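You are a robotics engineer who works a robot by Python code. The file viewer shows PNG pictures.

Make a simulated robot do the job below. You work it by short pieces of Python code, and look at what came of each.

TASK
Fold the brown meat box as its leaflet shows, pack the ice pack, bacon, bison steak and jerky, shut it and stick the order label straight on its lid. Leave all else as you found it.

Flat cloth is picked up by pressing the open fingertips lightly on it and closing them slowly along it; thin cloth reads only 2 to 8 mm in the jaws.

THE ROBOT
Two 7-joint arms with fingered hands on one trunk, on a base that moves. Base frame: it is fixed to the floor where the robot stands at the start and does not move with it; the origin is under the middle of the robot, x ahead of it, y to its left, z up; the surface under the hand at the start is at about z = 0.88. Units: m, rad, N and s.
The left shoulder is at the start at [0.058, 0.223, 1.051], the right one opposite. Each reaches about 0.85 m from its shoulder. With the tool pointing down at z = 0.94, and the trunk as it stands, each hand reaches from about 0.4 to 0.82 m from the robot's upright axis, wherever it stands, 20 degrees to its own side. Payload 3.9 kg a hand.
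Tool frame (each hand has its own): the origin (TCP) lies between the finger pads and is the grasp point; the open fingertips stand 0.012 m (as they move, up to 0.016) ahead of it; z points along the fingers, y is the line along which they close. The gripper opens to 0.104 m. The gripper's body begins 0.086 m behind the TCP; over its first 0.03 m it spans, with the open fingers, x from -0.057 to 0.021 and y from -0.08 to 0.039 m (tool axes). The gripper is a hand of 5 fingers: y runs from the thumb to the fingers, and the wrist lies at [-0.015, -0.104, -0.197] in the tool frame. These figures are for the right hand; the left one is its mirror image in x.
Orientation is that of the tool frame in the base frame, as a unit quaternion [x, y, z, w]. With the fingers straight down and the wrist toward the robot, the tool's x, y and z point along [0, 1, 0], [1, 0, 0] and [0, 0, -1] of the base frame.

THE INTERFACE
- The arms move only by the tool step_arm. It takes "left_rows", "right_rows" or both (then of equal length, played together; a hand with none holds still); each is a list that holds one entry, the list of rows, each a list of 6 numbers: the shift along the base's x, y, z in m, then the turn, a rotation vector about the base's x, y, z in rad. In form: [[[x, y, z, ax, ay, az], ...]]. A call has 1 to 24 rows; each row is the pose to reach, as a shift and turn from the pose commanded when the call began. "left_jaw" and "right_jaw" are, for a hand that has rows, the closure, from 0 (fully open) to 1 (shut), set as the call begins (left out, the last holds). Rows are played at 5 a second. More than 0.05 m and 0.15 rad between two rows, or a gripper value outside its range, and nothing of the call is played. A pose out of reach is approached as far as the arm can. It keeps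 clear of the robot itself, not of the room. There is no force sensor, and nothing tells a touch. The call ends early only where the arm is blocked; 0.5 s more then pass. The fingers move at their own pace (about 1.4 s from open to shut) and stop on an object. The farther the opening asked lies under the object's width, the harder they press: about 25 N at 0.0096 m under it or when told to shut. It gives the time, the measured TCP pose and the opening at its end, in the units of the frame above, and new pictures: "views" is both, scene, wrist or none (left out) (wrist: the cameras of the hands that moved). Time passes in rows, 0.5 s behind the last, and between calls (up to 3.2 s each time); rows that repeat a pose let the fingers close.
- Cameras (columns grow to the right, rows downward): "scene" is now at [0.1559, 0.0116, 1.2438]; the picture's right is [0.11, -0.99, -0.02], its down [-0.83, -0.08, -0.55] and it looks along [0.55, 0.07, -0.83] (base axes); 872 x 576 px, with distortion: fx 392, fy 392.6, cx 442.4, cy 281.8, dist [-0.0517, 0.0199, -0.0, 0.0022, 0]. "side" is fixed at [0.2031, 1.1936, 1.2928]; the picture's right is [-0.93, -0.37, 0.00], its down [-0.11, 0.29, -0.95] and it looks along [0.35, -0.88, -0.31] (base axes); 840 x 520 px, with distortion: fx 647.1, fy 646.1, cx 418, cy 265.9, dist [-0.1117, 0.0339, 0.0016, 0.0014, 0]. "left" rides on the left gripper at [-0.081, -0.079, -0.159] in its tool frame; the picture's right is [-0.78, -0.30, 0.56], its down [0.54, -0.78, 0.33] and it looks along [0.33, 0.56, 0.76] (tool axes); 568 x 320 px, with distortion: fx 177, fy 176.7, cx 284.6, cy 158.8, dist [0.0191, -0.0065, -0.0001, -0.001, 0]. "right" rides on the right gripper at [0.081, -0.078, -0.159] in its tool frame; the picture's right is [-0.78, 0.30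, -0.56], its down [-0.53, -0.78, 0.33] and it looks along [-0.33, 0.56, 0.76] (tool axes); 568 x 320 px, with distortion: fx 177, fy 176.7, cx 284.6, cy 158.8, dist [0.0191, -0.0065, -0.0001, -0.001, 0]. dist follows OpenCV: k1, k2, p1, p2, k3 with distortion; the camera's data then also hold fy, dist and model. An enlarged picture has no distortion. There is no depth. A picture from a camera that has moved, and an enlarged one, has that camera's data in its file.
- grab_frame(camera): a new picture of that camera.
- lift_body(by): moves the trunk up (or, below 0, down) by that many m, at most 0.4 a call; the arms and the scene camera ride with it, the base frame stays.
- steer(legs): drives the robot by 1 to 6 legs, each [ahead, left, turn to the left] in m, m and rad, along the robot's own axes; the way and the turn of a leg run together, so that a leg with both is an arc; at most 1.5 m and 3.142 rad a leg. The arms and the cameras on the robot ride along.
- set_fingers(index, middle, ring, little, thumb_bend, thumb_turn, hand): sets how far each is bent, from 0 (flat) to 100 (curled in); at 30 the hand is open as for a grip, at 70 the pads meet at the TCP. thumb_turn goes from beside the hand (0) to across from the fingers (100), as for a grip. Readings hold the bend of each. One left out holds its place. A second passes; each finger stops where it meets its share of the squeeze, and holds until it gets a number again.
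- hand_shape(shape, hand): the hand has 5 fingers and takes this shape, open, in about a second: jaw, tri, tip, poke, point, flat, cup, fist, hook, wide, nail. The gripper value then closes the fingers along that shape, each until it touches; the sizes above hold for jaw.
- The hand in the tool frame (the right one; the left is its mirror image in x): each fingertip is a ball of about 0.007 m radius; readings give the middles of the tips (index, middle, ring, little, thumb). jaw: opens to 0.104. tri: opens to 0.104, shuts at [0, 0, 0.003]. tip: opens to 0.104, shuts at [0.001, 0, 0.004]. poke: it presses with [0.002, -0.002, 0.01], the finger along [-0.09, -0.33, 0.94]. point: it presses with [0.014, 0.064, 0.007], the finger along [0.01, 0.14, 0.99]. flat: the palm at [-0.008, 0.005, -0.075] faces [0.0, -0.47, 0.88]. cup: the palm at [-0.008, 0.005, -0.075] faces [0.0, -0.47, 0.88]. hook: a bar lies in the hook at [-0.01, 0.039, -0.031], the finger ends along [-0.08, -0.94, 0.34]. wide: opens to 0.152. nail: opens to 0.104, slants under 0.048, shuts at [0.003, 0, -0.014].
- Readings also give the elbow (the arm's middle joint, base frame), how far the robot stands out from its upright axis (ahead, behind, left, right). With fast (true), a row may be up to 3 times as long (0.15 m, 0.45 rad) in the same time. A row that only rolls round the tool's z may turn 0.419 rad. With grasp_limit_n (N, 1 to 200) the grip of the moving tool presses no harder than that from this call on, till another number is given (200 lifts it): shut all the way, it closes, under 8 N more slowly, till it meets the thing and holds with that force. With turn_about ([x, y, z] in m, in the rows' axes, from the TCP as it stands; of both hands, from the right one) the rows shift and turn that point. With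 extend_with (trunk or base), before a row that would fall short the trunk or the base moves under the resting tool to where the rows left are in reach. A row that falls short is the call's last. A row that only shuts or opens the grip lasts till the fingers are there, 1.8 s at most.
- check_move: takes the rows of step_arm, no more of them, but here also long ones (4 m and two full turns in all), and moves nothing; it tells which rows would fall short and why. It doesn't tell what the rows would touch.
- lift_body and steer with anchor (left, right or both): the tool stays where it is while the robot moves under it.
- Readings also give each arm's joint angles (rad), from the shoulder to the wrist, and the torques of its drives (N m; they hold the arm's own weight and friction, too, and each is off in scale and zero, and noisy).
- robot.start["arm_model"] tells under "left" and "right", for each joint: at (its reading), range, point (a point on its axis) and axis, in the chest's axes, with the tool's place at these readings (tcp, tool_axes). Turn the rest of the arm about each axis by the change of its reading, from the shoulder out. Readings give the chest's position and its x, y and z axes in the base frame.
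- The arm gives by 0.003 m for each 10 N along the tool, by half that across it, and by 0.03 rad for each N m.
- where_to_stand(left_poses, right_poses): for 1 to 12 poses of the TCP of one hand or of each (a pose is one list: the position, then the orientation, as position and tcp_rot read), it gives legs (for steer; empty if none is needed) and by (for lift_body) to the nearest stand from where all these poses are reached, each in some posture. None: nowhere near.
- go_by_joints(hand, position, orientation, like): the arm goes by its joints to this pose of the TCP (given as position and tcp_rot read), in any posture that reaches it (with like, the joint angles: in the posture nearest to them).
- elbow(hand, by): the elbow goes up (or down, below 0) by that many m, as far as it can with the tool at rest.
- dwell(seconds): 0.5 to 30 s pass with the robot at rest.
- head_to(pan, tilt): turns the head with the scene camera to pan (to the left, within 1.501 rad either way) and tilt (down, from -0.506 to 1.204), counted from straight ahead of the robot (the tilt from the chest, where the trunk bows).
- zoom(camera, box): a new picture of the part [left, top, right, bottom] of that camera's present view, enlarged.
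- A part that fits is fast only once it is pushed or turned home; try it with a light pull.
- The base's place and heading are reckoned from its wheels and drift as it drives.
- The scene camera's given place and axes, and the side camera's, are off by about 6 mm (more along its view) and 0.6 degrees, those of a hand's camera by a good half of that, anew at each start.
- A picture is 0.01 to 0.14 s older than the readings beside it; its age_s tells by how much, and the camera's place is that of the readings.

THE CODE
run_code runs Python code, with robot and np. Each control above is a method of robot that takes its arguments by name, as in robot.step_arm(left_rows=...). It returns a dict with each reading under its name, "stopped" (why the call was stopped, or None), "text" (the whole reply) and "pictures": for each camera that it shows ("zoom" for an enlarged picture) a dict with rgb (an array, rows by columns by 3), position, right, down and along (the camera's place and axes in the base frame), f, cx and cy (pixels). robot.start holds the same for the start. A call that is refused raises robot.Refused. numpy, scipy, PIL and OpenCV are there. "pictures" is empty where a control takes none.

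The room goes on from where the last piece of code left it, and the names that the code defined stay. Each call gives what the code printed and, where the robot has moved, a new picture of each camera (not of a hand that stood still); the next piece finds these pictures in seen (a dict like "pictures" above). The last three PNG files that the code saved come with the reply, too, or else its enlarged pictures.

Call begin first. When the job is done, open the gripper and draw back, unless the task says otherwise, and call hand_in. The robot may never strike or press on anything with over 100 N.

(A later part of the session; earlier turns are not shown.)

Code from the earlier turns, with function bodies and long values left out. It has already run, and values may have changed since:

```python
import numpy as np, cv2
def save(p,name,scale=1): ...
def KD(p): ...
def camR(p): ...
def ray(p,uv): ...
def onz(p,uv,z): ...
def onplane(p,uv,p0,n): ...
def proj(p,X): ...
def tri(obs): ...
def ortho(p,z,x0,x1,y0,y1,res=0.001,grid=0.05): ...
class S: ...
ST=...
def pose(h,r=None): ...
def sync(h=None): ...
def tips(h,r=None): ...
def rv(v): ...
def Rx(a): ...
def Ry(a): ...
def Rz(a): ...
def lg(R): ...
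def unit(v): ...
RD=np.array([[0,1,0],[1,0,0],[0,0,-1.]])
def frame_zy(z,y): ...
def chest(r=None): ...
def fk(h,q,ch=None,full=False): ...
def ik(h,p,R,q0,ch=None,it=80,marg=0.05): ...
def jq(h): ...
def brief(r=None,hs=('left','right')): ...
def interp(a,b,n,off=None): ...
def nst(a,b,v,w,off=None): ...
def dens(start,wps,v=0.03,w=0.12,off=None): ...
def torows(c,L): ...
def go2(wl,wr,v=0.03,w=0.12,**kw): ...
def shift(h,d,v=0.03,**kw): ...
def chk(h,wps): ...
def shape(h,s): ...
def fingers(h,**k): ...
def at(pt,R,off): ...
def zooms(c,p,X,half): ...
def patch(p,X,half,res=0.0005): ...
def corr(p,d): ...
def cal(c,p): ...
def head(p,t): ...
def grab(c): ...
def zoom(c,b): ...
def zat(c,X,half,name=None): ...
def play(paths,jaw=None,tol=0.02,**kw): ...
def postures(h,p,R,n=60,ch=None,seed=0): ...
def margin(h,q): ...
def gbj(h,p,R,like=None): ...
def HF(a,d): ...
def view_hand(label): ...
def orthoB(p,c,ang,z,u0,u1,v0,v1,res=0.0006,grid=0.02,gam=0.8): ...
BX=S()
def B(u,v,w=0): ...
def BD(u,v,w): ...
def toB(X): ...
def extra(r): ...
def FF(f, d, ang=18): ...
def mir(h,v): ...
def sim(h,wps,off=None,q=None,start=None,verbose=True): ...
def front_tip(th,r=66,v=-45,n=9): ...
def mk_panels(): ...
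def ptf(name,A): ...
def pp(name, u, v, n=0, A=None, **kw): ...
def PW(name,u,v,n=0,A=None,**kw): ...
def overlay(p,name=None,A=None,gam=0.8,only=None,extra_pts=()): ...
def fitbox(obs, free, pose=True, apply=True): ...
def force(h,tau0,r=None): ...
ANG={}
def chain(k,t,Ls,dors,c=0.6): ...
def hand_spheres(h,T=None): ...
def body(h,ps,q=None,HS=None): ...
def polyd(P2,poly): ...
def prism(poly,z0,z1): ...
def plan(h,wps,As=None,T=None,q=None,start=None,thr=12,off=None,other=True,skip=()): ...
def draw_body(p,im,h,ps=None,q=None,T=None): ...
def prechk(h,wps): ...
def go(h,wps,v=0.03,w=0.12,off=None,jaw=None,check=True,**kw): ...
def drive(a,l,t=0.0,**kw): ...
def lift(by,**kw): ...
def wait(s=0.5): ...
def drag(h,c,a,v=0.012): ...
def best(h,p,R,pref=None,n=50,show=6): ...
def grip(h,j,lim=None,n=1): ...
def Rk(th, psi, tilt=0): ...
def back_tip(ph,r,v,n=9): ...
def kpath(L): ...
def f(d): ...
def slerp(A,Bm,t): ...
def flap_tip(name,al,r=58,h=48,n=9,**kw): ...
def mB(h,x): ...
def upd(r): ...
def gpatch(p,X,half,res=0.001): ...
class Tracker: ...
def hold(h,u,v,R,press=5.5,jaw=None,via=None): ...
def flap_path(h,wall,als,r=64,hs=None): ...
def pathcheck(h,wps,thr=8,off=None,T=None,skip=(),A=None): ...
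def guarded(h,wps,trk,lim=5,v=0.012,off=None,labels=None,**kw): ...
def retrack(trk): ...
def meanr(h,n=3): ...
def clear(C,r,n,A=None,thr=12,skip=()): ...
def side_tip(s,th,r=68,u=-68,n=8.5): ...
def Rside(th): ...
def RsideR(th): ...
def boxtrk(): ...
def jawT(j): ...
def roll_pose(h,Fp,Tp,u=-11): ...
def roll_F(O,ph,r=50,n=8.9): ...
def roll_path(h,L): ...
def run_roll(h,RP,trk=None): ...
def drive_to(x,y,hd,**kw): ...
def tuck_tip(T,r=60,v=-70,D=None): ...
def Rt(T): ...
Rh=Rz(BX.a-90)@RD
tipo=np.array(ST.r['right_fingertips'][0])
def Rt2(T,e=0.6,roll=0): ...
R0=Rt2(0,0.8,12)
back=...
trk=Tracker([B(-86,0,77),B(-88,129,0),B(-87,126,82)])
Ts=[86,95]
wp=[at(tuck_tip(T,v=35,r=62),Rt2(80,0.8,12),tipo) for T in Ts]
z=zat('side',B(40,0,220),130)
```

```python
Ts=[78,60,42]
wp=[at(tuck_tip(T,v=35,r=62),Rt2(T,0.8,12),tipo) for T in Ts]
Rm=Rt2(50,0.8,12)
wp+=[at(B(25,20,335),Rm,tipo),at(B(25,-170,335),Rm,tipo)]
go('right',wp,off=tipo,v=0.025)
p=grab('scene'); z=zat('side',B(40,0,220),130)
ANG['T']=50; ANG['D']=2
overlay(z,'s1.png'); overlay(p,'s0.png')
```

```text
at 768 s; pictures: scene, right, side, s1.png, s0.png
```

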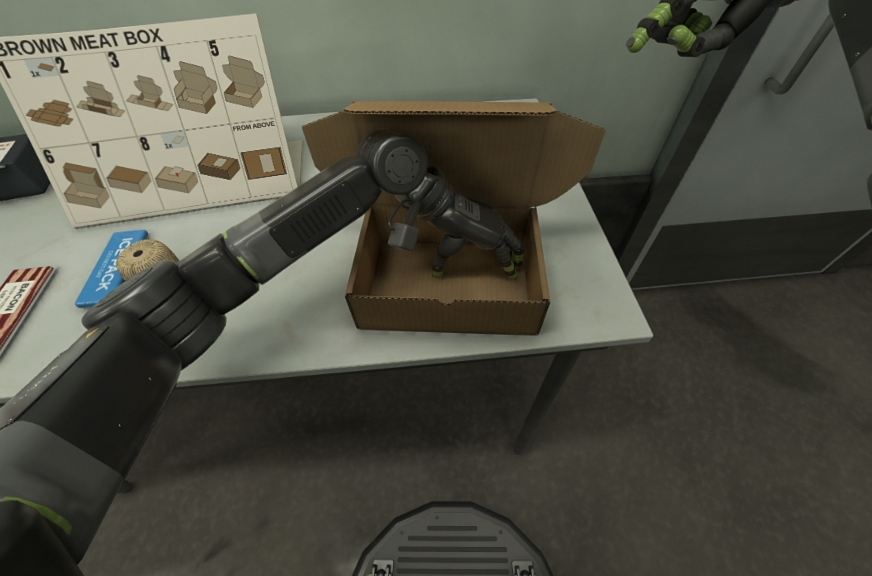

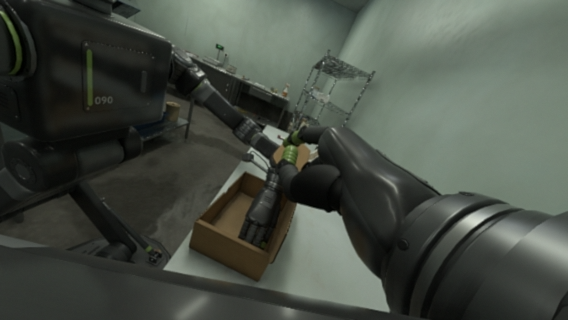

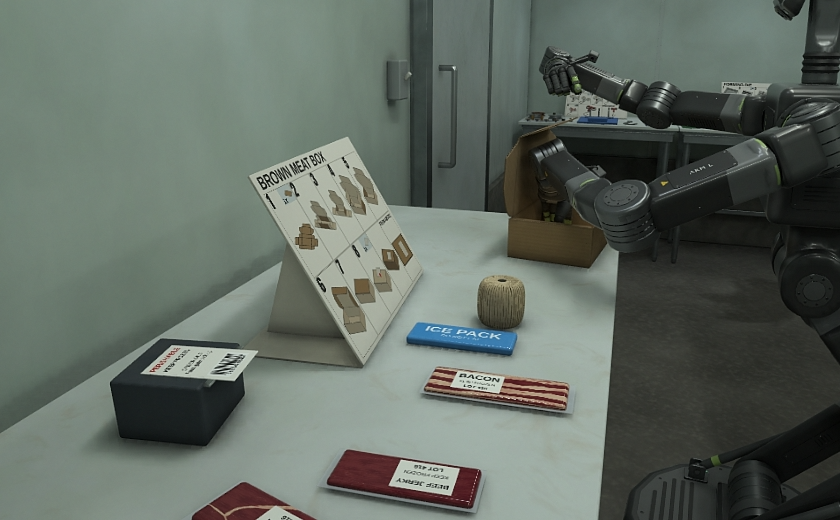

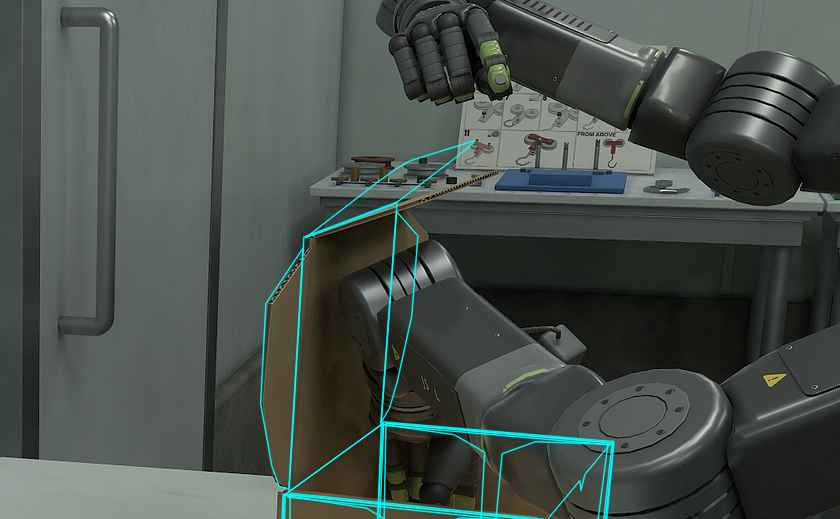

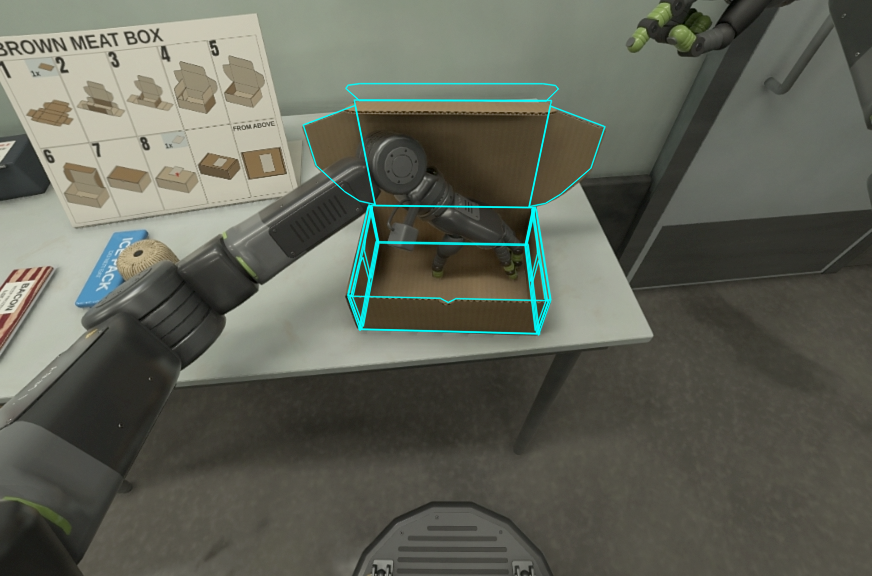

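```python
fitbox([(p,'F',-170,126,(346,296)),(p,'F',-170,-126,(549,300)),(p,'floor',-86.5,129,(358,329)),(p,'floor',-86.5,-129,(539,335)),(p,'Dr',306,-191,(605,129)),(p,'Dl',306,191,(303,126)),(z,'T',417,92,(422,197)),(z,'D',339,118,(309,238)),(z,'Dl',306,191,(270,302)),(z,'T',417,-92,(497,172))],['D','T'])
def dust_tip(s,A,a=100,r=58,D=None):
    return PW('Dl' if s>0 else 'Dr',169+a,s*(118+r),-2.8-7.6,**{('Dl' if s>0 else 'Dr'):A,'D':ANG['D'] if D is None else D})
for A in [0,30,60,90,110,120]: print(A,np.round(toB(dust_tip(-1,A))))
print(np.round(toB(tips('left'))))
C,r,n=body('left',pose('left'),jq('left'))
for A in [90,100,110,120,130]: print(A,clear(C,r,n,{**ANG,'Dr':A},15,skip=('floor','table','K','Or','Ir','Sr','Fr','Kr')))
```

```text
fit {'D': np.float64(3.2), 'T': np.float64(67.3)} [ 0.4003 -0.2198  0.8825] -4.49 res [2.8 2.1 0.1 0.6 0.9 0.6 6.2 0.7 1.  1. ]
0 [  93. -176.  181.]
30 [  63. -173.  180.]
60 [  38. -155.  179.]
90 [  26. -127.  179.]
110 [  27. -107.  179.]
120 [ 29. -97. 179.]
[[ 16. -98.   8.]
 [ 31. -97.   8.]
 [ 49. -97.  11.]
 [ 64. -93.  32.]
 [ 16.  19.   7.]]
90 D:wrist 6,lit1 10,palm 11  T:wrist 13
100 D:wrist 6,lit1 10,palm 11  T:wrist 13
110 D:wrist 6,lit1 10,palm 11  T:wrist 13
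120 D:wrist 6,lit1 10,palm 11  T:wrist 13
130 D:wrist 6,lit1 10,palm 11  T:wrist 13
at 768 s; pictures: none, as the robot has not moved
```

```python
ANG['T']=68; ANG['D']=3
def Rdu(s,A): return FF(BD(np.interp(A,[0,100],[-0.5,0.1]),-s,-0.35),BD(0.3,0,1))
As=[0,20,40,60,80,100,112]
Ds=[3,8,10,10,8,3,1]
wp=[at(dust_tip(-1,A,a=90,D=D),Rdu(-1,A),tipo) for A,D in zip(As,Ds)]
pre=[at(B(40,-240,300),slerp(Rm,Rdu(-1,0),0.5),tipo),at(B(110,-235,200),Rdu(-1,0),tipo),at(B(110,-178,175),Rdu(-1,0),tipo)]
plan('right',pre+wp,As=[{}]*3+[{'Dr':A,'D':D} for A,D in zip(As,Ds)],thr=8)
print(chk('right',pre+wp)[:200])
```

```text
0 [ 1.6  0.7 -1.3  0.6  2.8 -2.  -1.2] m0.05 E0.023  
1 [ 1.4  0.5 -1.3  0.4  2.8 -2.  -1.5] m0.05 E0.071  
2 [ 1.4  0.4 -1.3  0.2  2.8 -2.  -1.5] m0.05 E0.058  
3 [ 1.3  0.4 -1.3  0.3  2.8 -2.  -1.5] m0.05 E0.046 Dr:idxT 1,idx3 5 
4 [ 1.3  0.4 -1.3  0.3  2.8 -2.  -1.5] m0.05 E0.005 Dr:idxT 0,idx3 6 
5 [ 1.2  0.7 -1.2  0.9  2.8 -1.6 -1.4] m0.05  Dr:idxT 0,idx3 7 
6 [ 1.   0.9 -1.1  1.2  2.8 -1.3 -1.4] m0.05  Dr:idxT 0,idx3 8 
7 [ 1.   1.  -1.   1.4  2.8 -1.1 -1.4] m0.05  Dr:idxT -0,idx3 8 
8 [ 0.9  1.  -1.   1.6  2.8 -0.9 -1.4] m0.05  Dr:idxT -0,idx3 8 
9 [ 0.9  1.  -1.   1.6  2.8 -0.8 -1.3] m0.07  Dr:idxT -0,idx3 7 
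right hand would fall short: row 1, 2, 3, 4, 5 (row 1: joint 5, 6 at its end (1 is at the shoulder); short by 0.04 m and 0.087 rad; another posture of the arm reaches the last pose; with extend_with t
at 771 s; pictures: scene, side
```

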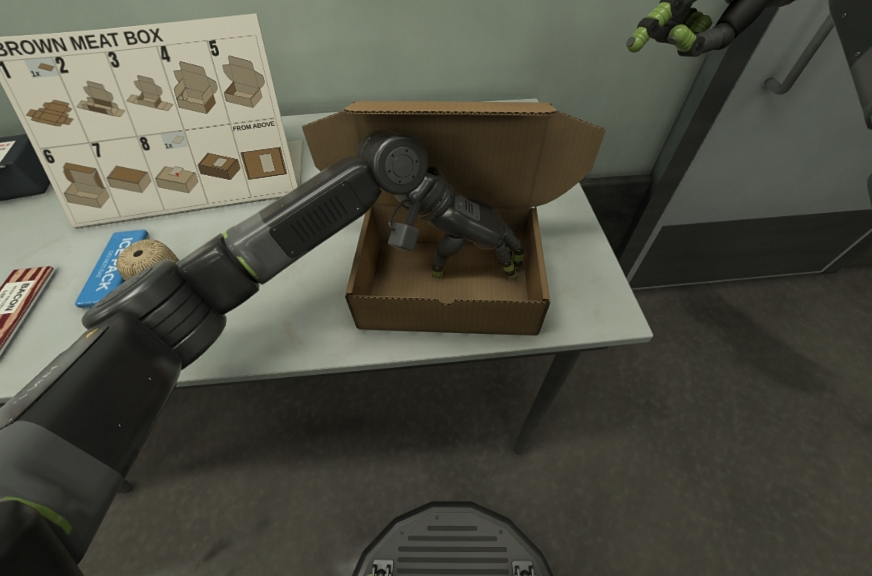

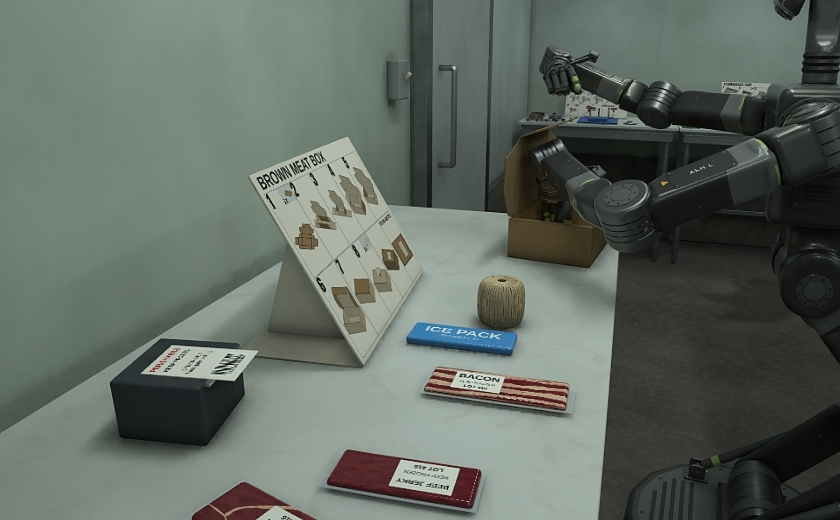

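```python
for fz,dz in [(-0.35,0.0),(-0.6,0.0),(-0.6,0.4)]:
    def Rdu(s,A): return FF(BD(np.interp(A,[0,100],[-0.35,0.05]),-s,fz),BD(1,0,dz+np.interp(A,[0,100],[0,0.6])))
    print(fz,dz)
    wp=[at(dust_tip(-1,A,a=90,D=D),Rdu(-1,A),tipo) for A,D in zip(As,Ds)]
    pre=[at(B(40,-240,300),slerp(Rm,Rdu(-1,0),0.7),tipo),at(B(108,-235,200),Rdu(-1,0),tipo),at(B(108,-178,175),Rdu(-1,0),tipo)]
    plan('right',pre+wp,As=[{}]*3+[{'Dr':A,'D':D} for A,D in zip(As,Ds)],thr=8)
```

```text
-0.35 0.0
0 [ 1.4  1.  -1.   1.1  2.6 -1.7 -0.1] m0.05   
1 [ 1.3  0.9 -1.1  0.9  2.5 -1.6  0.1] m0.30   
2 [ 1.3  0.9 -1.1  1.1  2.5 -1.4  0.1] m0.35   
3 [ 1.2  0.9 -1.1  1.2  2.5 -1.3  0.1] m0.35  Dr:idxT 1,idx3 2 
4 [ 1.1  1.  -1.1  1.4  2.5 -1.2  0. ] m0.31  Dr:idxT 0,idx3 5 
5 [ 1.   1.1 -1.   1.6  2.6 -1.  -0.1] m0.28  Dr:idxT 0,idx3 6 
6 [ 0.9  1.2 -1.   1.7  2.6 -0.9 -0.2] m0.25  Dr:idxT 0,idx3 7 
7 [ 0.8  1.2 -1.   1.8  2.6 -0.7 -0.4] m0.25  Dr:idxT 0,idx3 8 
8 [ 0.8  1.1 -0.9  1.8  2.6 -0.6 -0.4] m0.29  Dr:idxT -0,idx3 8 
9 [ 0.8  1.1 -1.   1.8  2.5 -0.6 -0.4] m0.33  Dr:idxT -0,idx3 8 
-0.6 0.0
0 [ 1.4  1.  -0.9  1.2  2.4 -1.7 -0. ] m0.05   
1 [ 1.4  0.9 -1.1  1.   2.3 -1.5  0.2] m0.38   
2 [ 1.3  0.9 -1.1  1.2  2.3 -1.4  0.3] m0.53   
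3 [ 1.3  0.9 -1.1  1.3  2.3 -1.3  0.3] m0.57  Dr:idxT 1,idx3 2,idx2 7 
4 [ 1.2  1.  -1.1  1.5  2.3 -1.2  0.2] m0.55  Dr:idxT 0,idx3 4 
5 [ 1.1  1.1 -1.   1.6  2.3 -1.   0.1] m0.54  Dr:idxT 0,idx3 6 
6 [ 1.   1.2 -1.   1.8  2.3 -0.9  0.1] m0.54  Dr:idxT 0,idx3 7 
7 [ 1.   1.2 -1.   1.9  2.3 -0.8  0. ] m0.58  Dr:idxT 0,idx3 8 
8 [ 1.   1.2 -1.   1.9  2.2 -0.6  0. ] m0.61  Dr:idxT 0,idx3 7 
9 [ 1.   1.1 -1.   1.9  2.2 -0.6  0.1] m0.61  Dr:idxT 0,idx3 7 
-0.6 0.4
0 [ 1.4  0.9 -0.9  1.1  2.4 -1.7 -0.3] m0.05   
1 [ 1.3  0.8 -1.   0.9  2.3 -1.6 -0.2] m0.32   
2 [ 1.3  0.8 -1.   1.   2.3 -1.4 -0.2] m0.46   
3 [ 1.2  0.9 -1.   1.1  2.3 -1.4 -0.1] m0.52  Dr:idxT 1,idx3 3,idx2 8 
4 [ 1.1  1.  -1.   1.3  2.4 -1.3 -0.2] m0.49  Dr:idxT 0,idx3 5 
5 [ 1.   1.1 -0.9  1.5  2.4 -1.1 -0.3] m0.47  Dr:idxT 0,idx3 6 
6 [ 0.9  1.1 -0.9  1.6  2.4 -1.  -0.3] m0.47  Dr:idxT 0,idx3 7 
7 [ 0.9  1.1 -0.9  1.8  2.4 -0.8 -0.4] m0.50  Dr:idxT 0,idx3 8 
8 [ 0.9  1.1 -0.9  1.8  2.3 -0.7 -0.3] m0.57  Dr:idxT 0,idx3 7 
9 [ 0.9  1.1 -0.9  1.8  2.3 -0.7 -0.3] m0.61  Dr:idxT -0,idx3 7
at 771 s; pictures: none, as the robot has not moved
```

```python
def Rdu(s,A): return FF(BD(np.interp(A,[0,100],[-0.35,0.05]),-s,-0.6),BD(1,0,np.interp(A,[0,100],[0,0.6])))
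wp=[at(dust_tip(-1,A,a=90,D=D),Rdu(-1,A),tipo) for A,D in zip(As,Ds)]
pre=[at(B(25,-235,290),Rdu(-1,0),tipo),at(B(108,-230,200),Rdu(-1,0),tipo),at(B(108,-178,175),Rdu(-1,0),tipo)]
pathcheck('right',pre,off=tipo)
go('right',pre,off=tipo,v=0.03)
trk=Tracker([B(-86,0,77),B(-88,129,0),B(-87,126,82)])
guarded('right',wp[:4],trk,off=tipo,labels=As)
p=grab('scene'); overlay(p,'s0.png',A={**ANG,'D':10,'Dr':60})
```

```text
0 [(0, 0), (0, 0), (0, 0)] err [ 1.3 -0.6  0.9]
20 [(0, 0), (0, 0), (0, 0)] err [ 0.2 -0.5  1.7]
40 [(0, 0), (0, 0), (0, 0)] err [ 0.9 -0.6  0.8]
60 [(0, 0), (0, 0), (0, 0)] err [-0.4 -1.4 -0.9]
at 785 s; pictures: scene, right, side, s0.png
```

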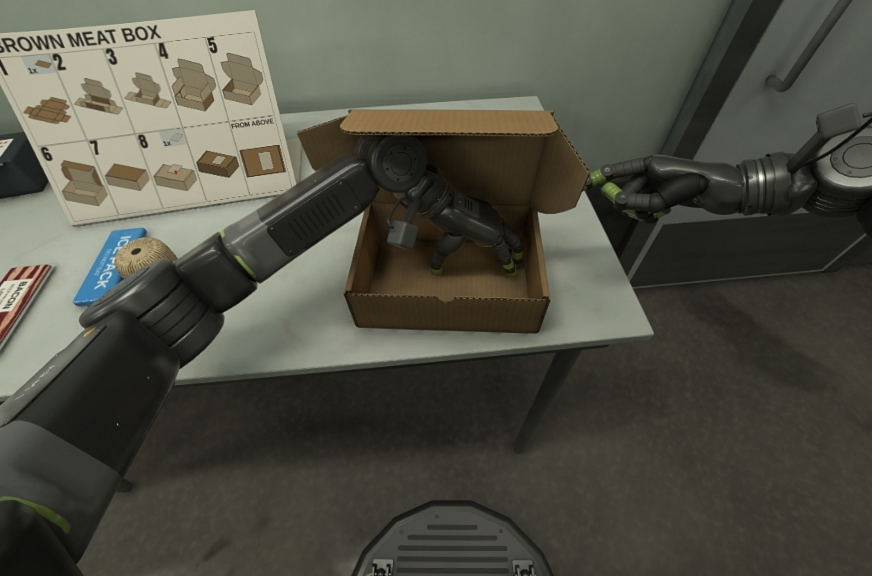

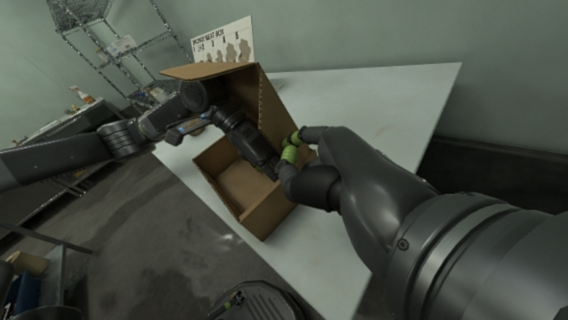

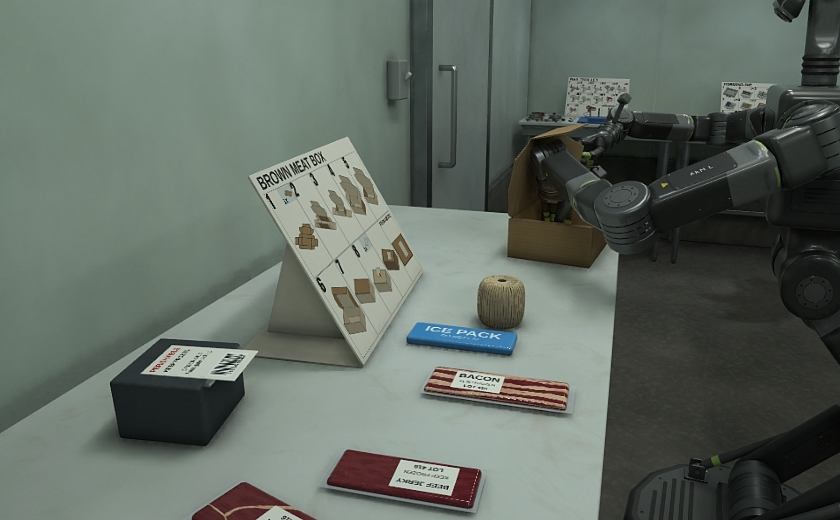

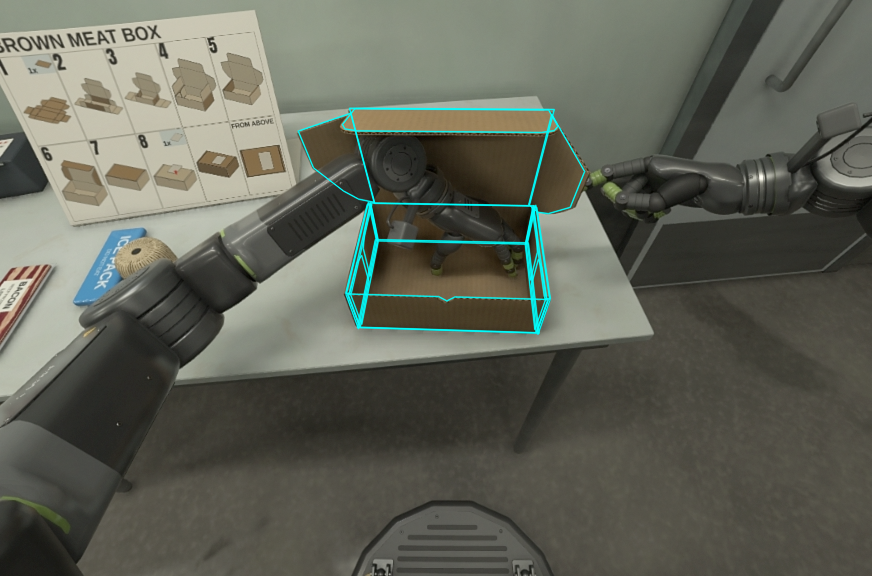

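```python
wp=[at(dust_tip(-1,A,a=90,r=55,D=D),Rdu(-1,A),tipo) for A,D in [(80,8),(95,4),(108,1)]]
guarded('right',wp,trk,off=tipo)
z1=zat('scene',B(40,-120,160),120); 
go('right',[at(dust_tip(-1,65,a=90,r=55,D=3),Rdu(-1,90),tipo)],off=tipo,v=0.012)
z2=zat('scene',B(40,-120,160),120)
a=overlay(z1,A={**ANG,'D':1,'Dr':103},only=['D','Dr','T','Ir']); b=overlay(z2,A={**ANG,'D':3,'Dr':80},only=['D','Dr','T','Ir'])
save(a,'s0.png'); save(b,'s1.png')
```

```text
0 [(0, 0), (0, 0), (0, 0)] err [0.3 0.  0.5]
1 [(0, 0), (0, 0), (0, 0)] err [-0.4 -0.1  1.2]
2 [(0, 0), (0, 0), (0, 0)] err [-0.9 -0.3  0.6]
at 795 s; pictures: scene, right, side, s0.png, s1.png
```

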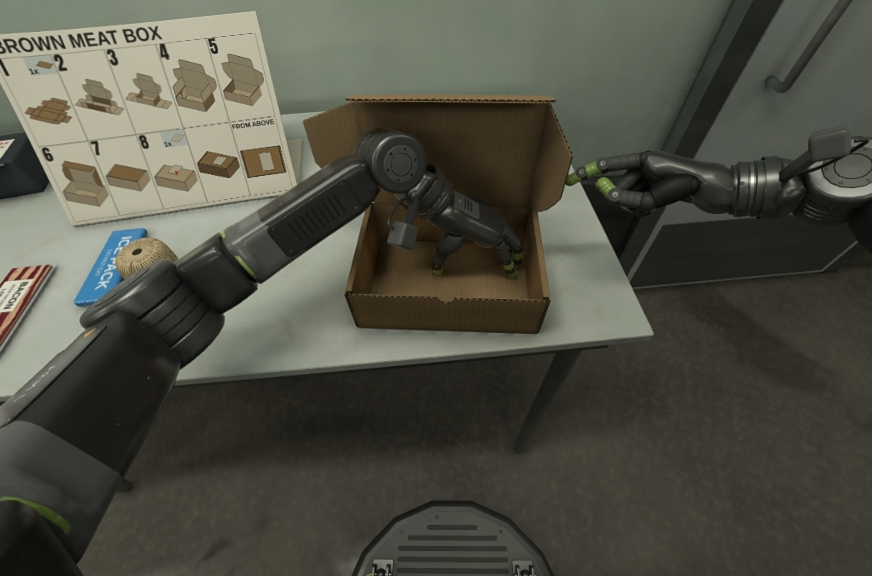

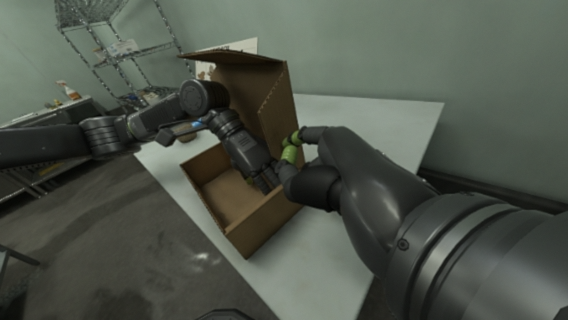

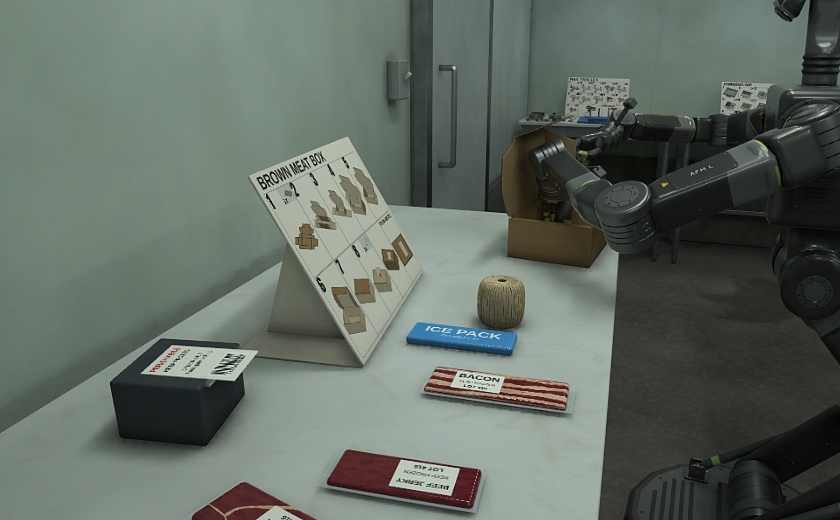

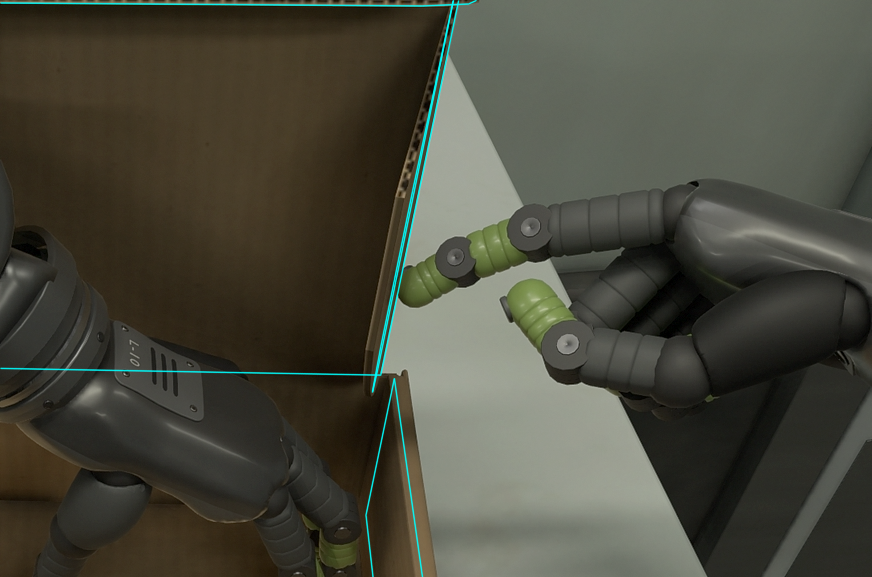

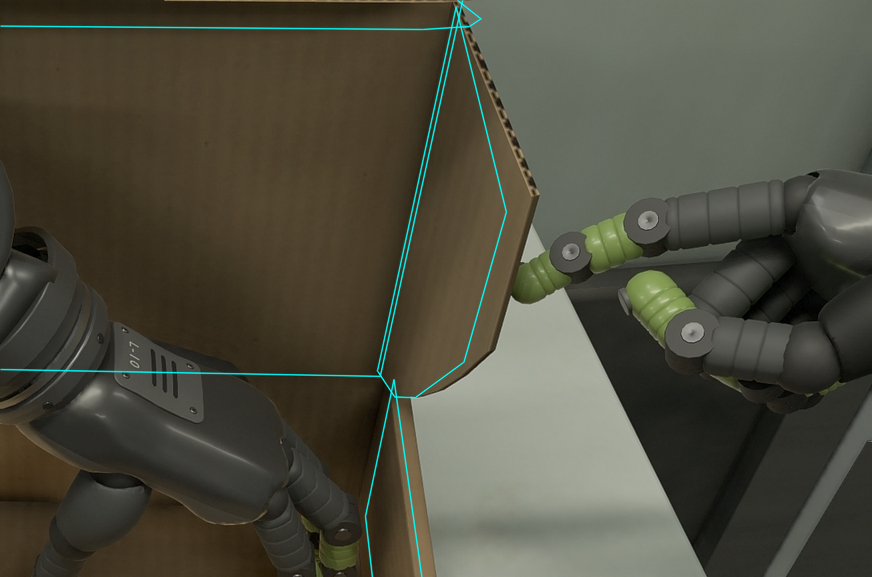

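```python
shift('right',BD(0,-1,0)*0.025,v=0.012)
z2=zat('scene',B(40,-120,160),120); save(z2,'s1.png')
p=grab('scene'); z=zat('side',B(40,0,200),130); save(z,'s2.png')
```

```text
at 800 s; pictures: scene, right, side, s1.png, s2.png
```

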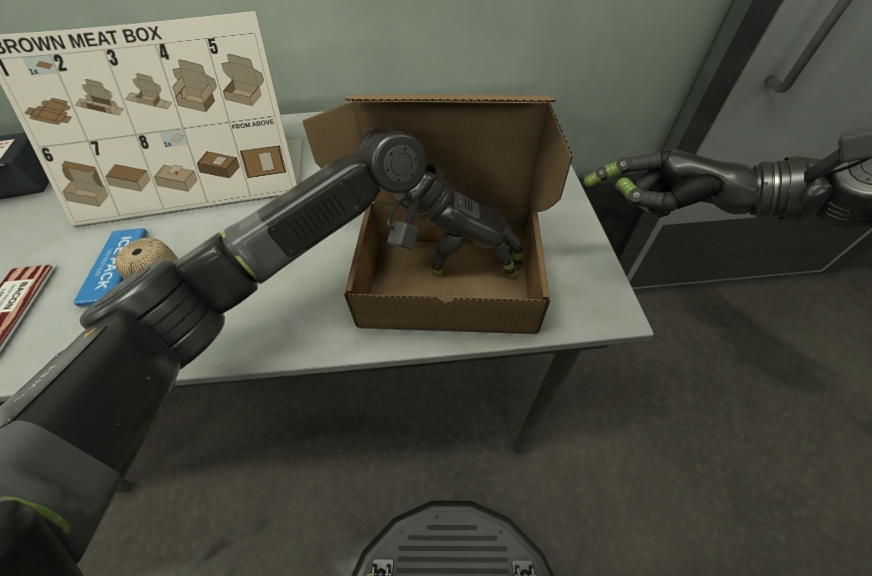

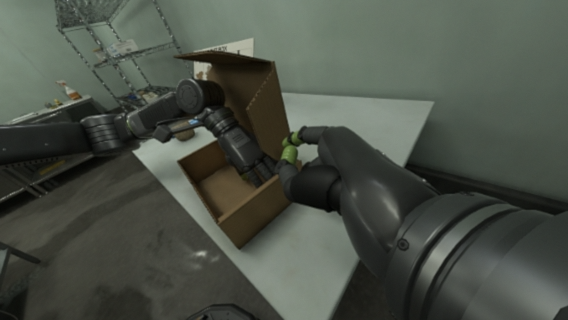

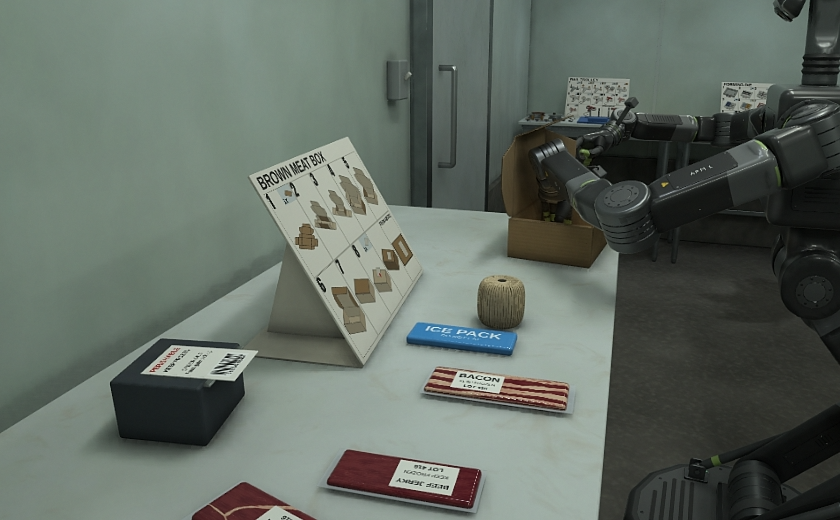

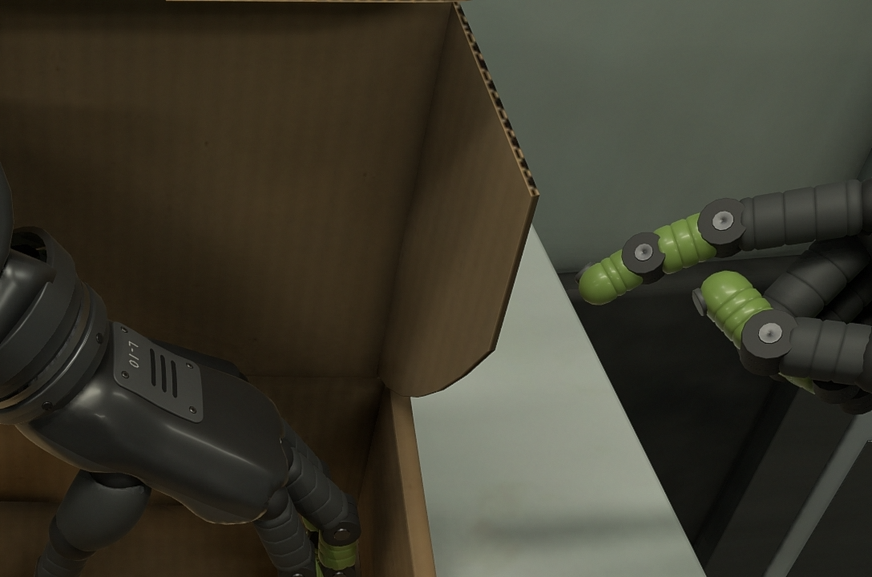

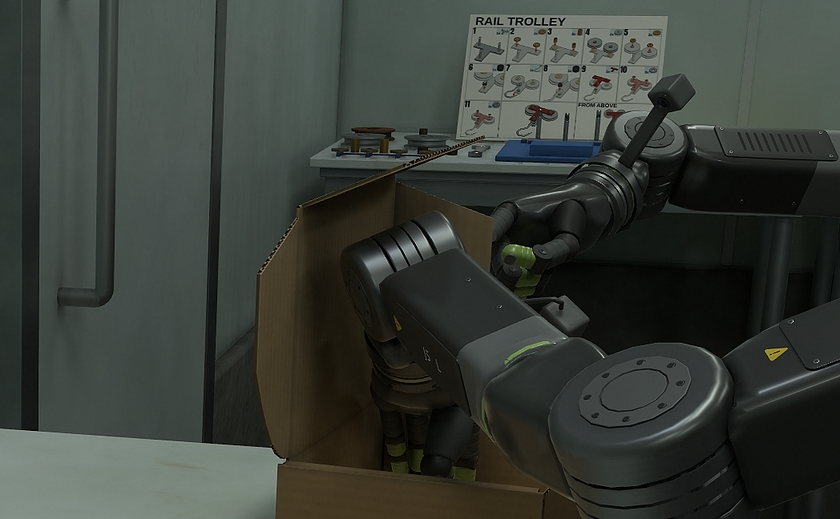

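```python
fitbox([(z2,'Dr',306,-191,(531,196)),(z2,'Dr',243,-191,(490,350)),(z,'Dl',306,191,(259,272)),(z,'D',339,118,(300,207)),(z,'T',417,-92,(484,138)),(z,'Dr',306,-191,(492,216))],['D','T','Dr'],pose=False)
fitbox([(z1,'Dr',306,-191,(398,196)),(z1,'Dr',243,-191,(366,352))],['D','Dr'],pose=False,apply=False)
overlay(z2,'s1.png',only=['D','Dr','T','Ir','Or'])
```

```text
fit {'D': np.float64(1.0), 'T': np.float64(66.6), 'Dr': np.float64(72.9)} [ 0.4003 -0.2198  0.8825] -4.49 res [1.3 1.  2.  0.3 1.1 1.9]
fit {'D': np.float64(2.3), 'Dr': np.float64(106.7)} [ 0.4003 -0.2198  0.8825] -4.49 res [0.6 0.8]
at 800 s; pictures: s1.png
```

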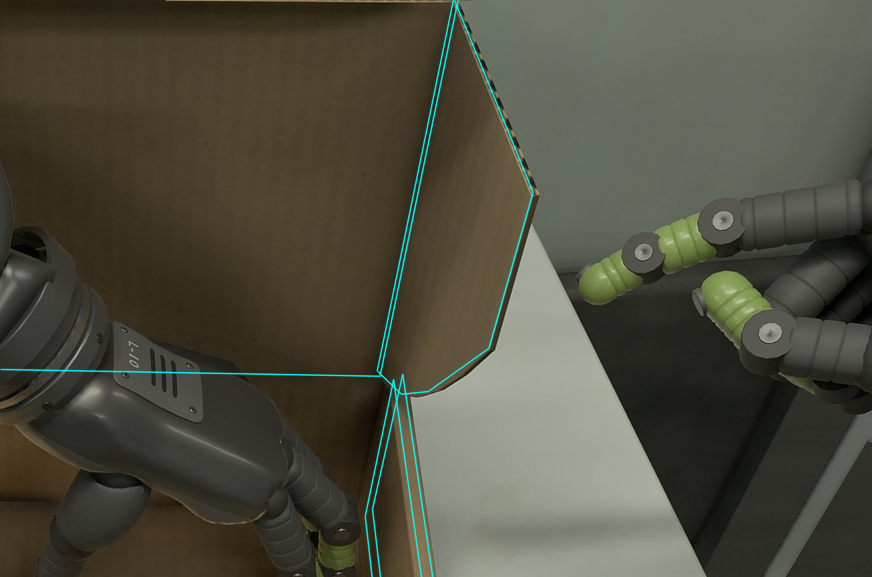

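```python
ANG['D']=2
outl=[(B(18,-35,25),Rh),(B(-30,-25,35),Rh),(B(-45,-15,115),Rh),(B(-70,60,150),Rh),(B(-60,200,190),Rh)]
print('left out'); plan('left',outl,thr=10)
Rhr=Rz(BX.a+90)@RD
print(np.round(np.array(jawT(0.3)),3))
for vv,j in [(50,0.15),(60,0.35)]:
    wr=[(B(-70,-230,190),slerp(ST.cmd['right'][1],Rhr,0.6)),(B(-70,-40,160),Rhr),(B(-40,vv-10,115),Rhr),(B(-30,vv,35),Rhr),(B(18,vv,14),Rhr)]
    print('right in',vv); plan('right',wr,T=jawT(j),thr=10,other=False,As=[{}]*4+[{'Dl':106}])
```

```text
left out
0 [ 1.2  0.3 -1.1  1.4  1.5 -1.3 -0.6] m0.70  D:wrist 7  T:wrist -1 
1 [ 1.1  0.4 -1.1  1.7  1.4 -1.3 -0.5] m0.73  T:wrist 9 
2 [ 1.2  0.4 -1.   1.7  1.5 -1.4 -0.4] m0.62  T:wrist 7,flange 7 
3 [ 1.3  0.6 -0.9  1.9  1.7 -1.5 -0.4] m0.54   
4 [ 1.3  0.9 -0.8  1.8  1.9 -1.6 -0.7] m0.37   
[[ 0.006  0.043  0.003]
 [-0.011  0.043  0.004]
 [-0.028  0.044  0.   ]
 [-0.043  0.043 -0.017]
 [ 0.    -0.043  0.002]]
right in 50
0 [ 1.2  1.2 -0.9  1.8  2.2 -1.3 -0.4] m0.52   
1 [ 1.4  0.6 -1.1  1.9  1.7 -1.3 -0.3] m0.59   
2 [ 1.4  0.4 -1.2  1.7  1.6 -1.2 -0.3] m0.67  T:flange -1,wrist -0 
3 [ 1.3  0.4 -1.3  1.6  1.5 -1.1 -0.4] m0.76  T:wrist 7  Fl:mid2 5,mid3 8  Ol:mid2 8  Sl:mid2 3,mid1 6,ring2 8  Il:mid2 1,mid3 4,mid1 6 
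4 [ 1.3  0.3 -1.3  1.4  1.5 -1.1 -0.6] m0.69  floor:midT 3,idxT 4,thT 4  D:wrist 3  T:wrist 7  Kl:mid2 5,mid3 8  Ol:mid2 8  Il:mid2 1,mid3 4,mid1 6  Dr:fore -18  table:midT 6,idxT 7,thT 7 
right in 60
0 [ 1.2  1.2 -0.9  1.8  2.2 -1.3 -0.4] m0.52   
1 [ 1.4  0.6 -1.1  1.9  1.7 -1.3 -0.3] m0.59   
2 [ 1.4  0.4 -1.2  1.7  1.6 -1.2 -0.3] m0.67  T:flange -1,wrist -0 
3 [ 1.3  0.3 -1.3  1.6  1.5 -1.1 -0.4] m0.73  T:wrist 7  Fl:mid2 -2,mid3 5,mid1 6  Kl:ring2 8,ring3 10  Ol:mid2 1,mid1 6,ring2 7  Sl:mid1 -1,mid2 1,ring2 2  Il:mid2 -6,mid1 -1,ring2 0 
4 [ 1.3  0.3 -1.3  1.3  1.5 -1.1 -0.6] m0.66  floor:midT 3,idxT 4,thT 4  D:wrist 3  T:wrist 7  Kl:mid2 -2,mid1 3,ring2 4  Dl:ring1 8  Ol:mid2 1,mid1 6,ring2 7  Sl:mid1 9  Il:mid2 -6,mid1 -1,ring2 0  Dr:fore -12  table:midT 6,idxT 6,thT 7
at 800 s; pictures: none, as the robot has not moved
```

```python
Rhr=Rz(BX.a+75)@RD
wr=[(B(-70,-230,190),slerp(ST.cmd['right'][1],Rhr,0.6)),(B(-70,-40,160),Rhr),(B(-25,25,115),Rhr),(B(-12,30,35),Rhr),(B(8,32,14),Rhr)]
pre_r=[at(B(-30,-215,190),Rdu(-1,90),tipo)]
plan('right',pre_r,thr=10)
q=plan('right',wr,T=jawT(0),thr=10,other=False,As=[{}]*4+[{'Dl':106}])
print(np.round(toB(fk('right',q,full=True)[2]),0))
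C,r,n=body('right',wr[-1],q,hand_spheres('right',jawT(0)))
for D in [5,10,15,20]: print(D,clear(C,r,n,{**ANG,'D':D,'Dl':50},5,skip=('floor','table')))
tipl=tipo*np.array([-1,1,1]); Tl=np.array(ST.r['right_fingertips'])*np.array([-1,1,1])
As=[0,20,40,60,80,95,109]; Ds=[2,8,12,12,9,5,2]
wpl=[at(dust_tip(1,A,a=75,r=55,D=D),Rdu(1,A),tipl) for A,D in zip(As,Ds)]
prel=[at(B(0,245,200),Rdu(1,40),tipl),at(B(106,228,165),Rdu(1,0),tipl),at(B(106,175,158),Rdu(1,0),tipl)]
ql=plan('left',outl,thr=-50,other=False)
plan('left',prel+wpl,T=Tl,q=ql,start=outl[-1],other=False,As=[{}]*3+[{'Dl':A,'D':D} for A,D in zip(As,Ds)],thr=8)
```

```text
0 [ 0.9  1.5 -0.9  1.9  2.6 -0.8 -0.3] m0.26   
0 [ 1.2  1.3 -0.9  1.9  2.1 -1.2 -0.3] m0.54   
1 [ 1.5  0.7 -1.2  2.   1.6 -1.3  0.1] m0.49   
2 [ 1.4  0.4 -1.3  1.8  1.4 -1.2 -0. ] m0.57  T:flange 6,wrist 10 
3 [ 1.3  0.4 -1.3  1.7  1.3 -1.1 -0.1] m0.78   
4 [ 1.3  0.4 -1.3  1.6  1.4 -1.  -0.2] m0.80  floor:midT 3,idxT 4,thT 5  Dr:fore 2  table:midT 6,idxT 7,thT 7 
[[-440. -176.  291.]
 [-437. -246.  290.]
 [-351. -280.  259.]
 [-141. -343.  189.]
 [ -85. -261.  192.]
 [  -5.  -73.  211.]
 [   4.  -41.  167.]]
5 Dr:fore -3
10 T:wrist 4  Dr:fore -12
15 T:wrist -6,fore 3  Dr:fore -19
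20 D:wrist -4  T:wrist -16,fore -8  Dr:fore -23
0 [ 1.2  0.3 -1.1  1.4  1.5 -1.3 -0.6] m0.70   
1 [ 1.1  0.4 -1.1  1.7  1.4 -1.3 -0.5] m0.73   
2 [ 1.2  0.4 -1.   1.7  1.5 -1.4 -0.4] m0.62   
3 [ 1.3  0.6 -0.9  1.9  1.7 -1.5 -0.4] m0.54   
4 [ 1.3  0.9 -0.8  1.8  1.9 -1.6 -0.7] m0.37   
0 [ 1.   1.2 -0.7  1.5  2.4 -1.4  0.1] m0.37   
1 [ 1.3  0.7 -0.9  0.8  2.1 -1.7  0.1] m0.31   
2 [ 1.3  0.7 -0.9  1.   2.1 -1.6  0.2] m0.37   
3 [ 1.2  0.8 -0.9  1.   2.1 -1.5  0.2] m0.46  Dl:idxT -0,idx3 3,thT 6 
4 [ 1.1  0.9 -0.8  1.3  2.2 -1.4  0.2] m0.53  Dl:idxT -0,idx3 5 
5 [ 1.   1.  -0.8  1.4  2.2 -1.3  0.1] m0.67  Dl:idxT -0,idx3 7 
6 [ 0.9  1.  -0.7  1.6  2.2 -1.1  0. ] m0.66  Dl:idxT 0,idx3 8 
7 [ 0.8  1.  -0.7  1.7  2.2 -1.  -0. ] m0.68  Dl:idxT 1,idx3 8 
8 [ 0.8  1.  -0.7  1.7  2.1 -0.9 -0.1] m0.72  Dl:idxT 1,idx3 8 
9 [ 0.8  1.  -0.7  1.7  2.1 -0.9 -0. ] m0.76  Dl:idxT 1,idx3 7
at 800 s; pictures: none, as the robot has not moved
```

```python
go('left',outl[:1],v=0.008); go('left',outl[1:],v=0.03)
shape('left','point')
go('right',pre_r+wr[:1],v=0.03)
shape('right','jaw'); grip('right',0,200)
hold('right',8,32,Rhr,press=15,jaw=0,via=wr[1:4])
p=grab('scene'); overlay(p,'s0.png')
print(ST.r['left_fingertips'])
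```

```text
grip right 0.0975 [30.0, 30.0, 30.0, 32.0, 35.0, 97.0]
hold [-0.  -0.7 22.4] [[17.0, 92.0, 7.0], [33.0, 87.0, 6.0], [-9.0, -25.0, 6.0]]
[[-0.0136, 0.0625, 0.0003], [0.0098, -0.0066, -0.0574], [0.0251, -0.0105, -0.0623], [0.0372, -0.0102, -0.0669], [-0.0181, 0.0314, -0.027]]
at 820 s; pictures: scene, right, left, side, s0.png
```

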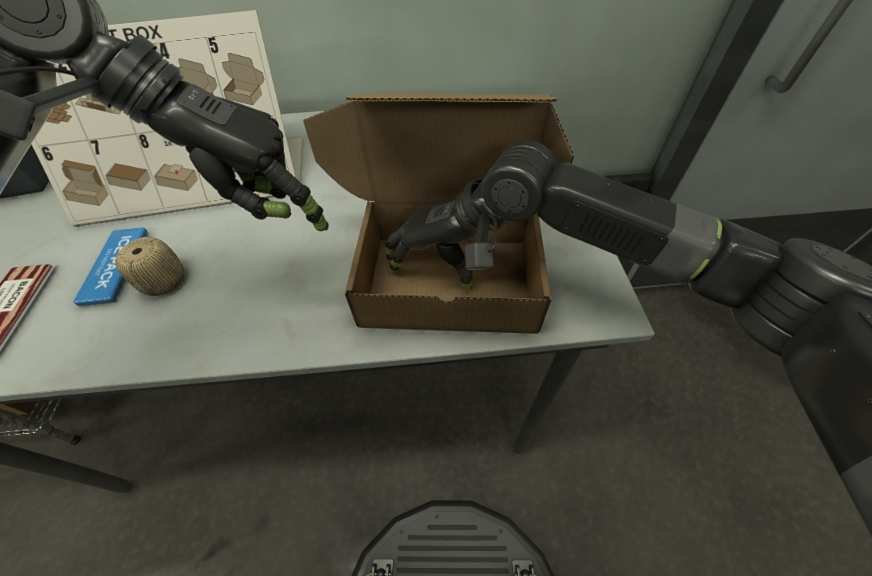

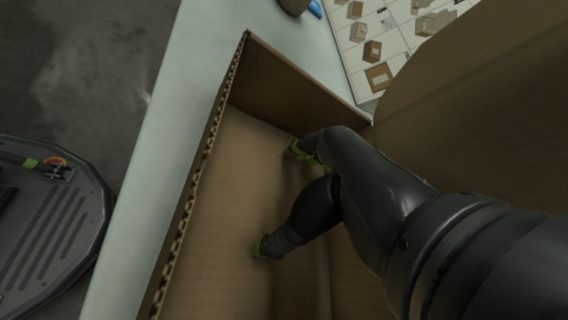

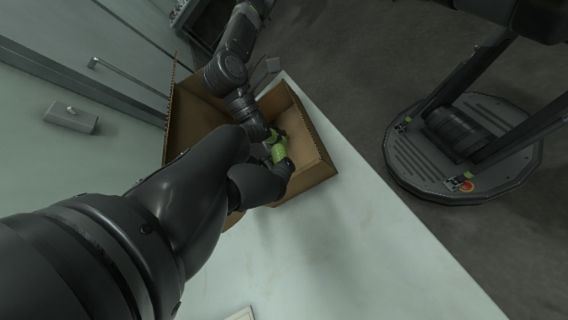

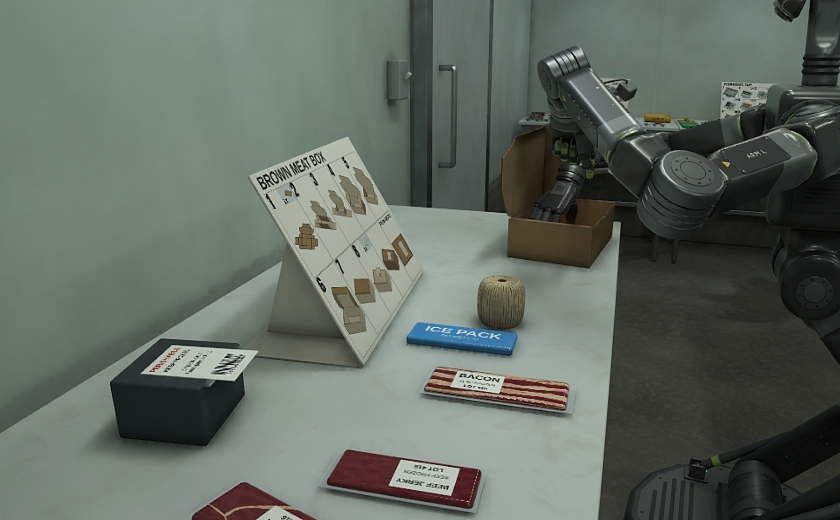

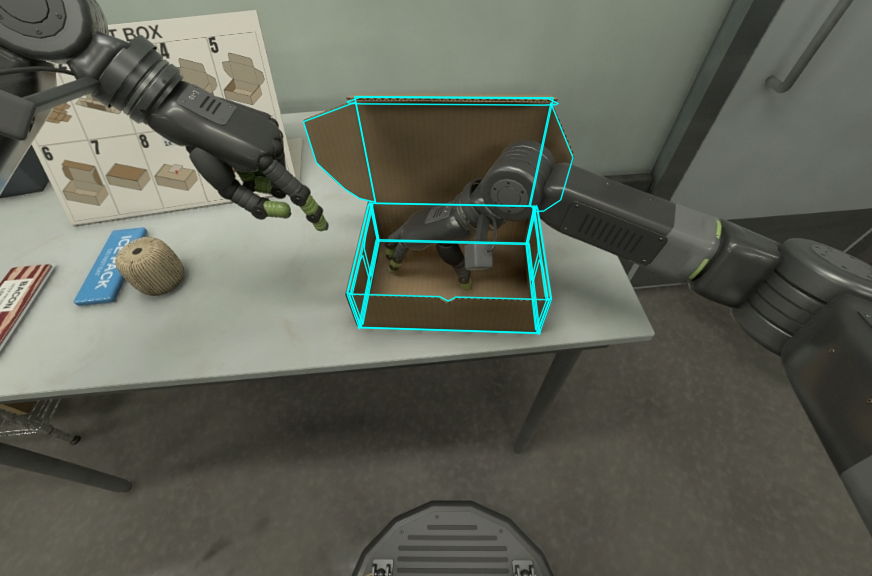

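```python
tipl=np.array(ST.r['left_fingertips'][0])
ANG['D']=0.5
wpl=[at(dust_tip(1,A,a=75,r=55,D=D),Rdu(1,A),tipl) for A,D in zip(As,Ds)]
prel=[at(B(0,245,200),Rdu(1,40),tipl),at(B(109,228,165),Rdu(1,0),tipl),at(B(109,175,158),Rdu(1,0),tipl)]
pathcheck('left',prel,off=tipl)
go('left',prel,off=tipl,v=0.03)
trk=Tracker([B(-86,0,77),B(-88,129,0),B(-87,126,82)])
guarded('left',wpl[:4],trk,off=tipl,labels=As)
p=grab('scene'); overlay(p,'s0.png',A={**ANG,'D':12,'Dl':60})
```

```text
step 28 [ 58. 266. 172.] leaflet:wrist 29
0 [(0, 0), (0, 0), (0, 0)] err [ 0.4  0.2 -0.7]
20 [(0, 0), (0, 0), (0, 0)] err [ 0.2 -0.6  1.1]
40 [(0, 0), (0, 0), (0, 0)] err [ 2.1 -1.6  1.4]
60 [(0, 0), (0, 0), (0, 0)] err [ 1.2 -0.4  0.5]
at 834 s; pictures: scene, left, side, s0.png
```

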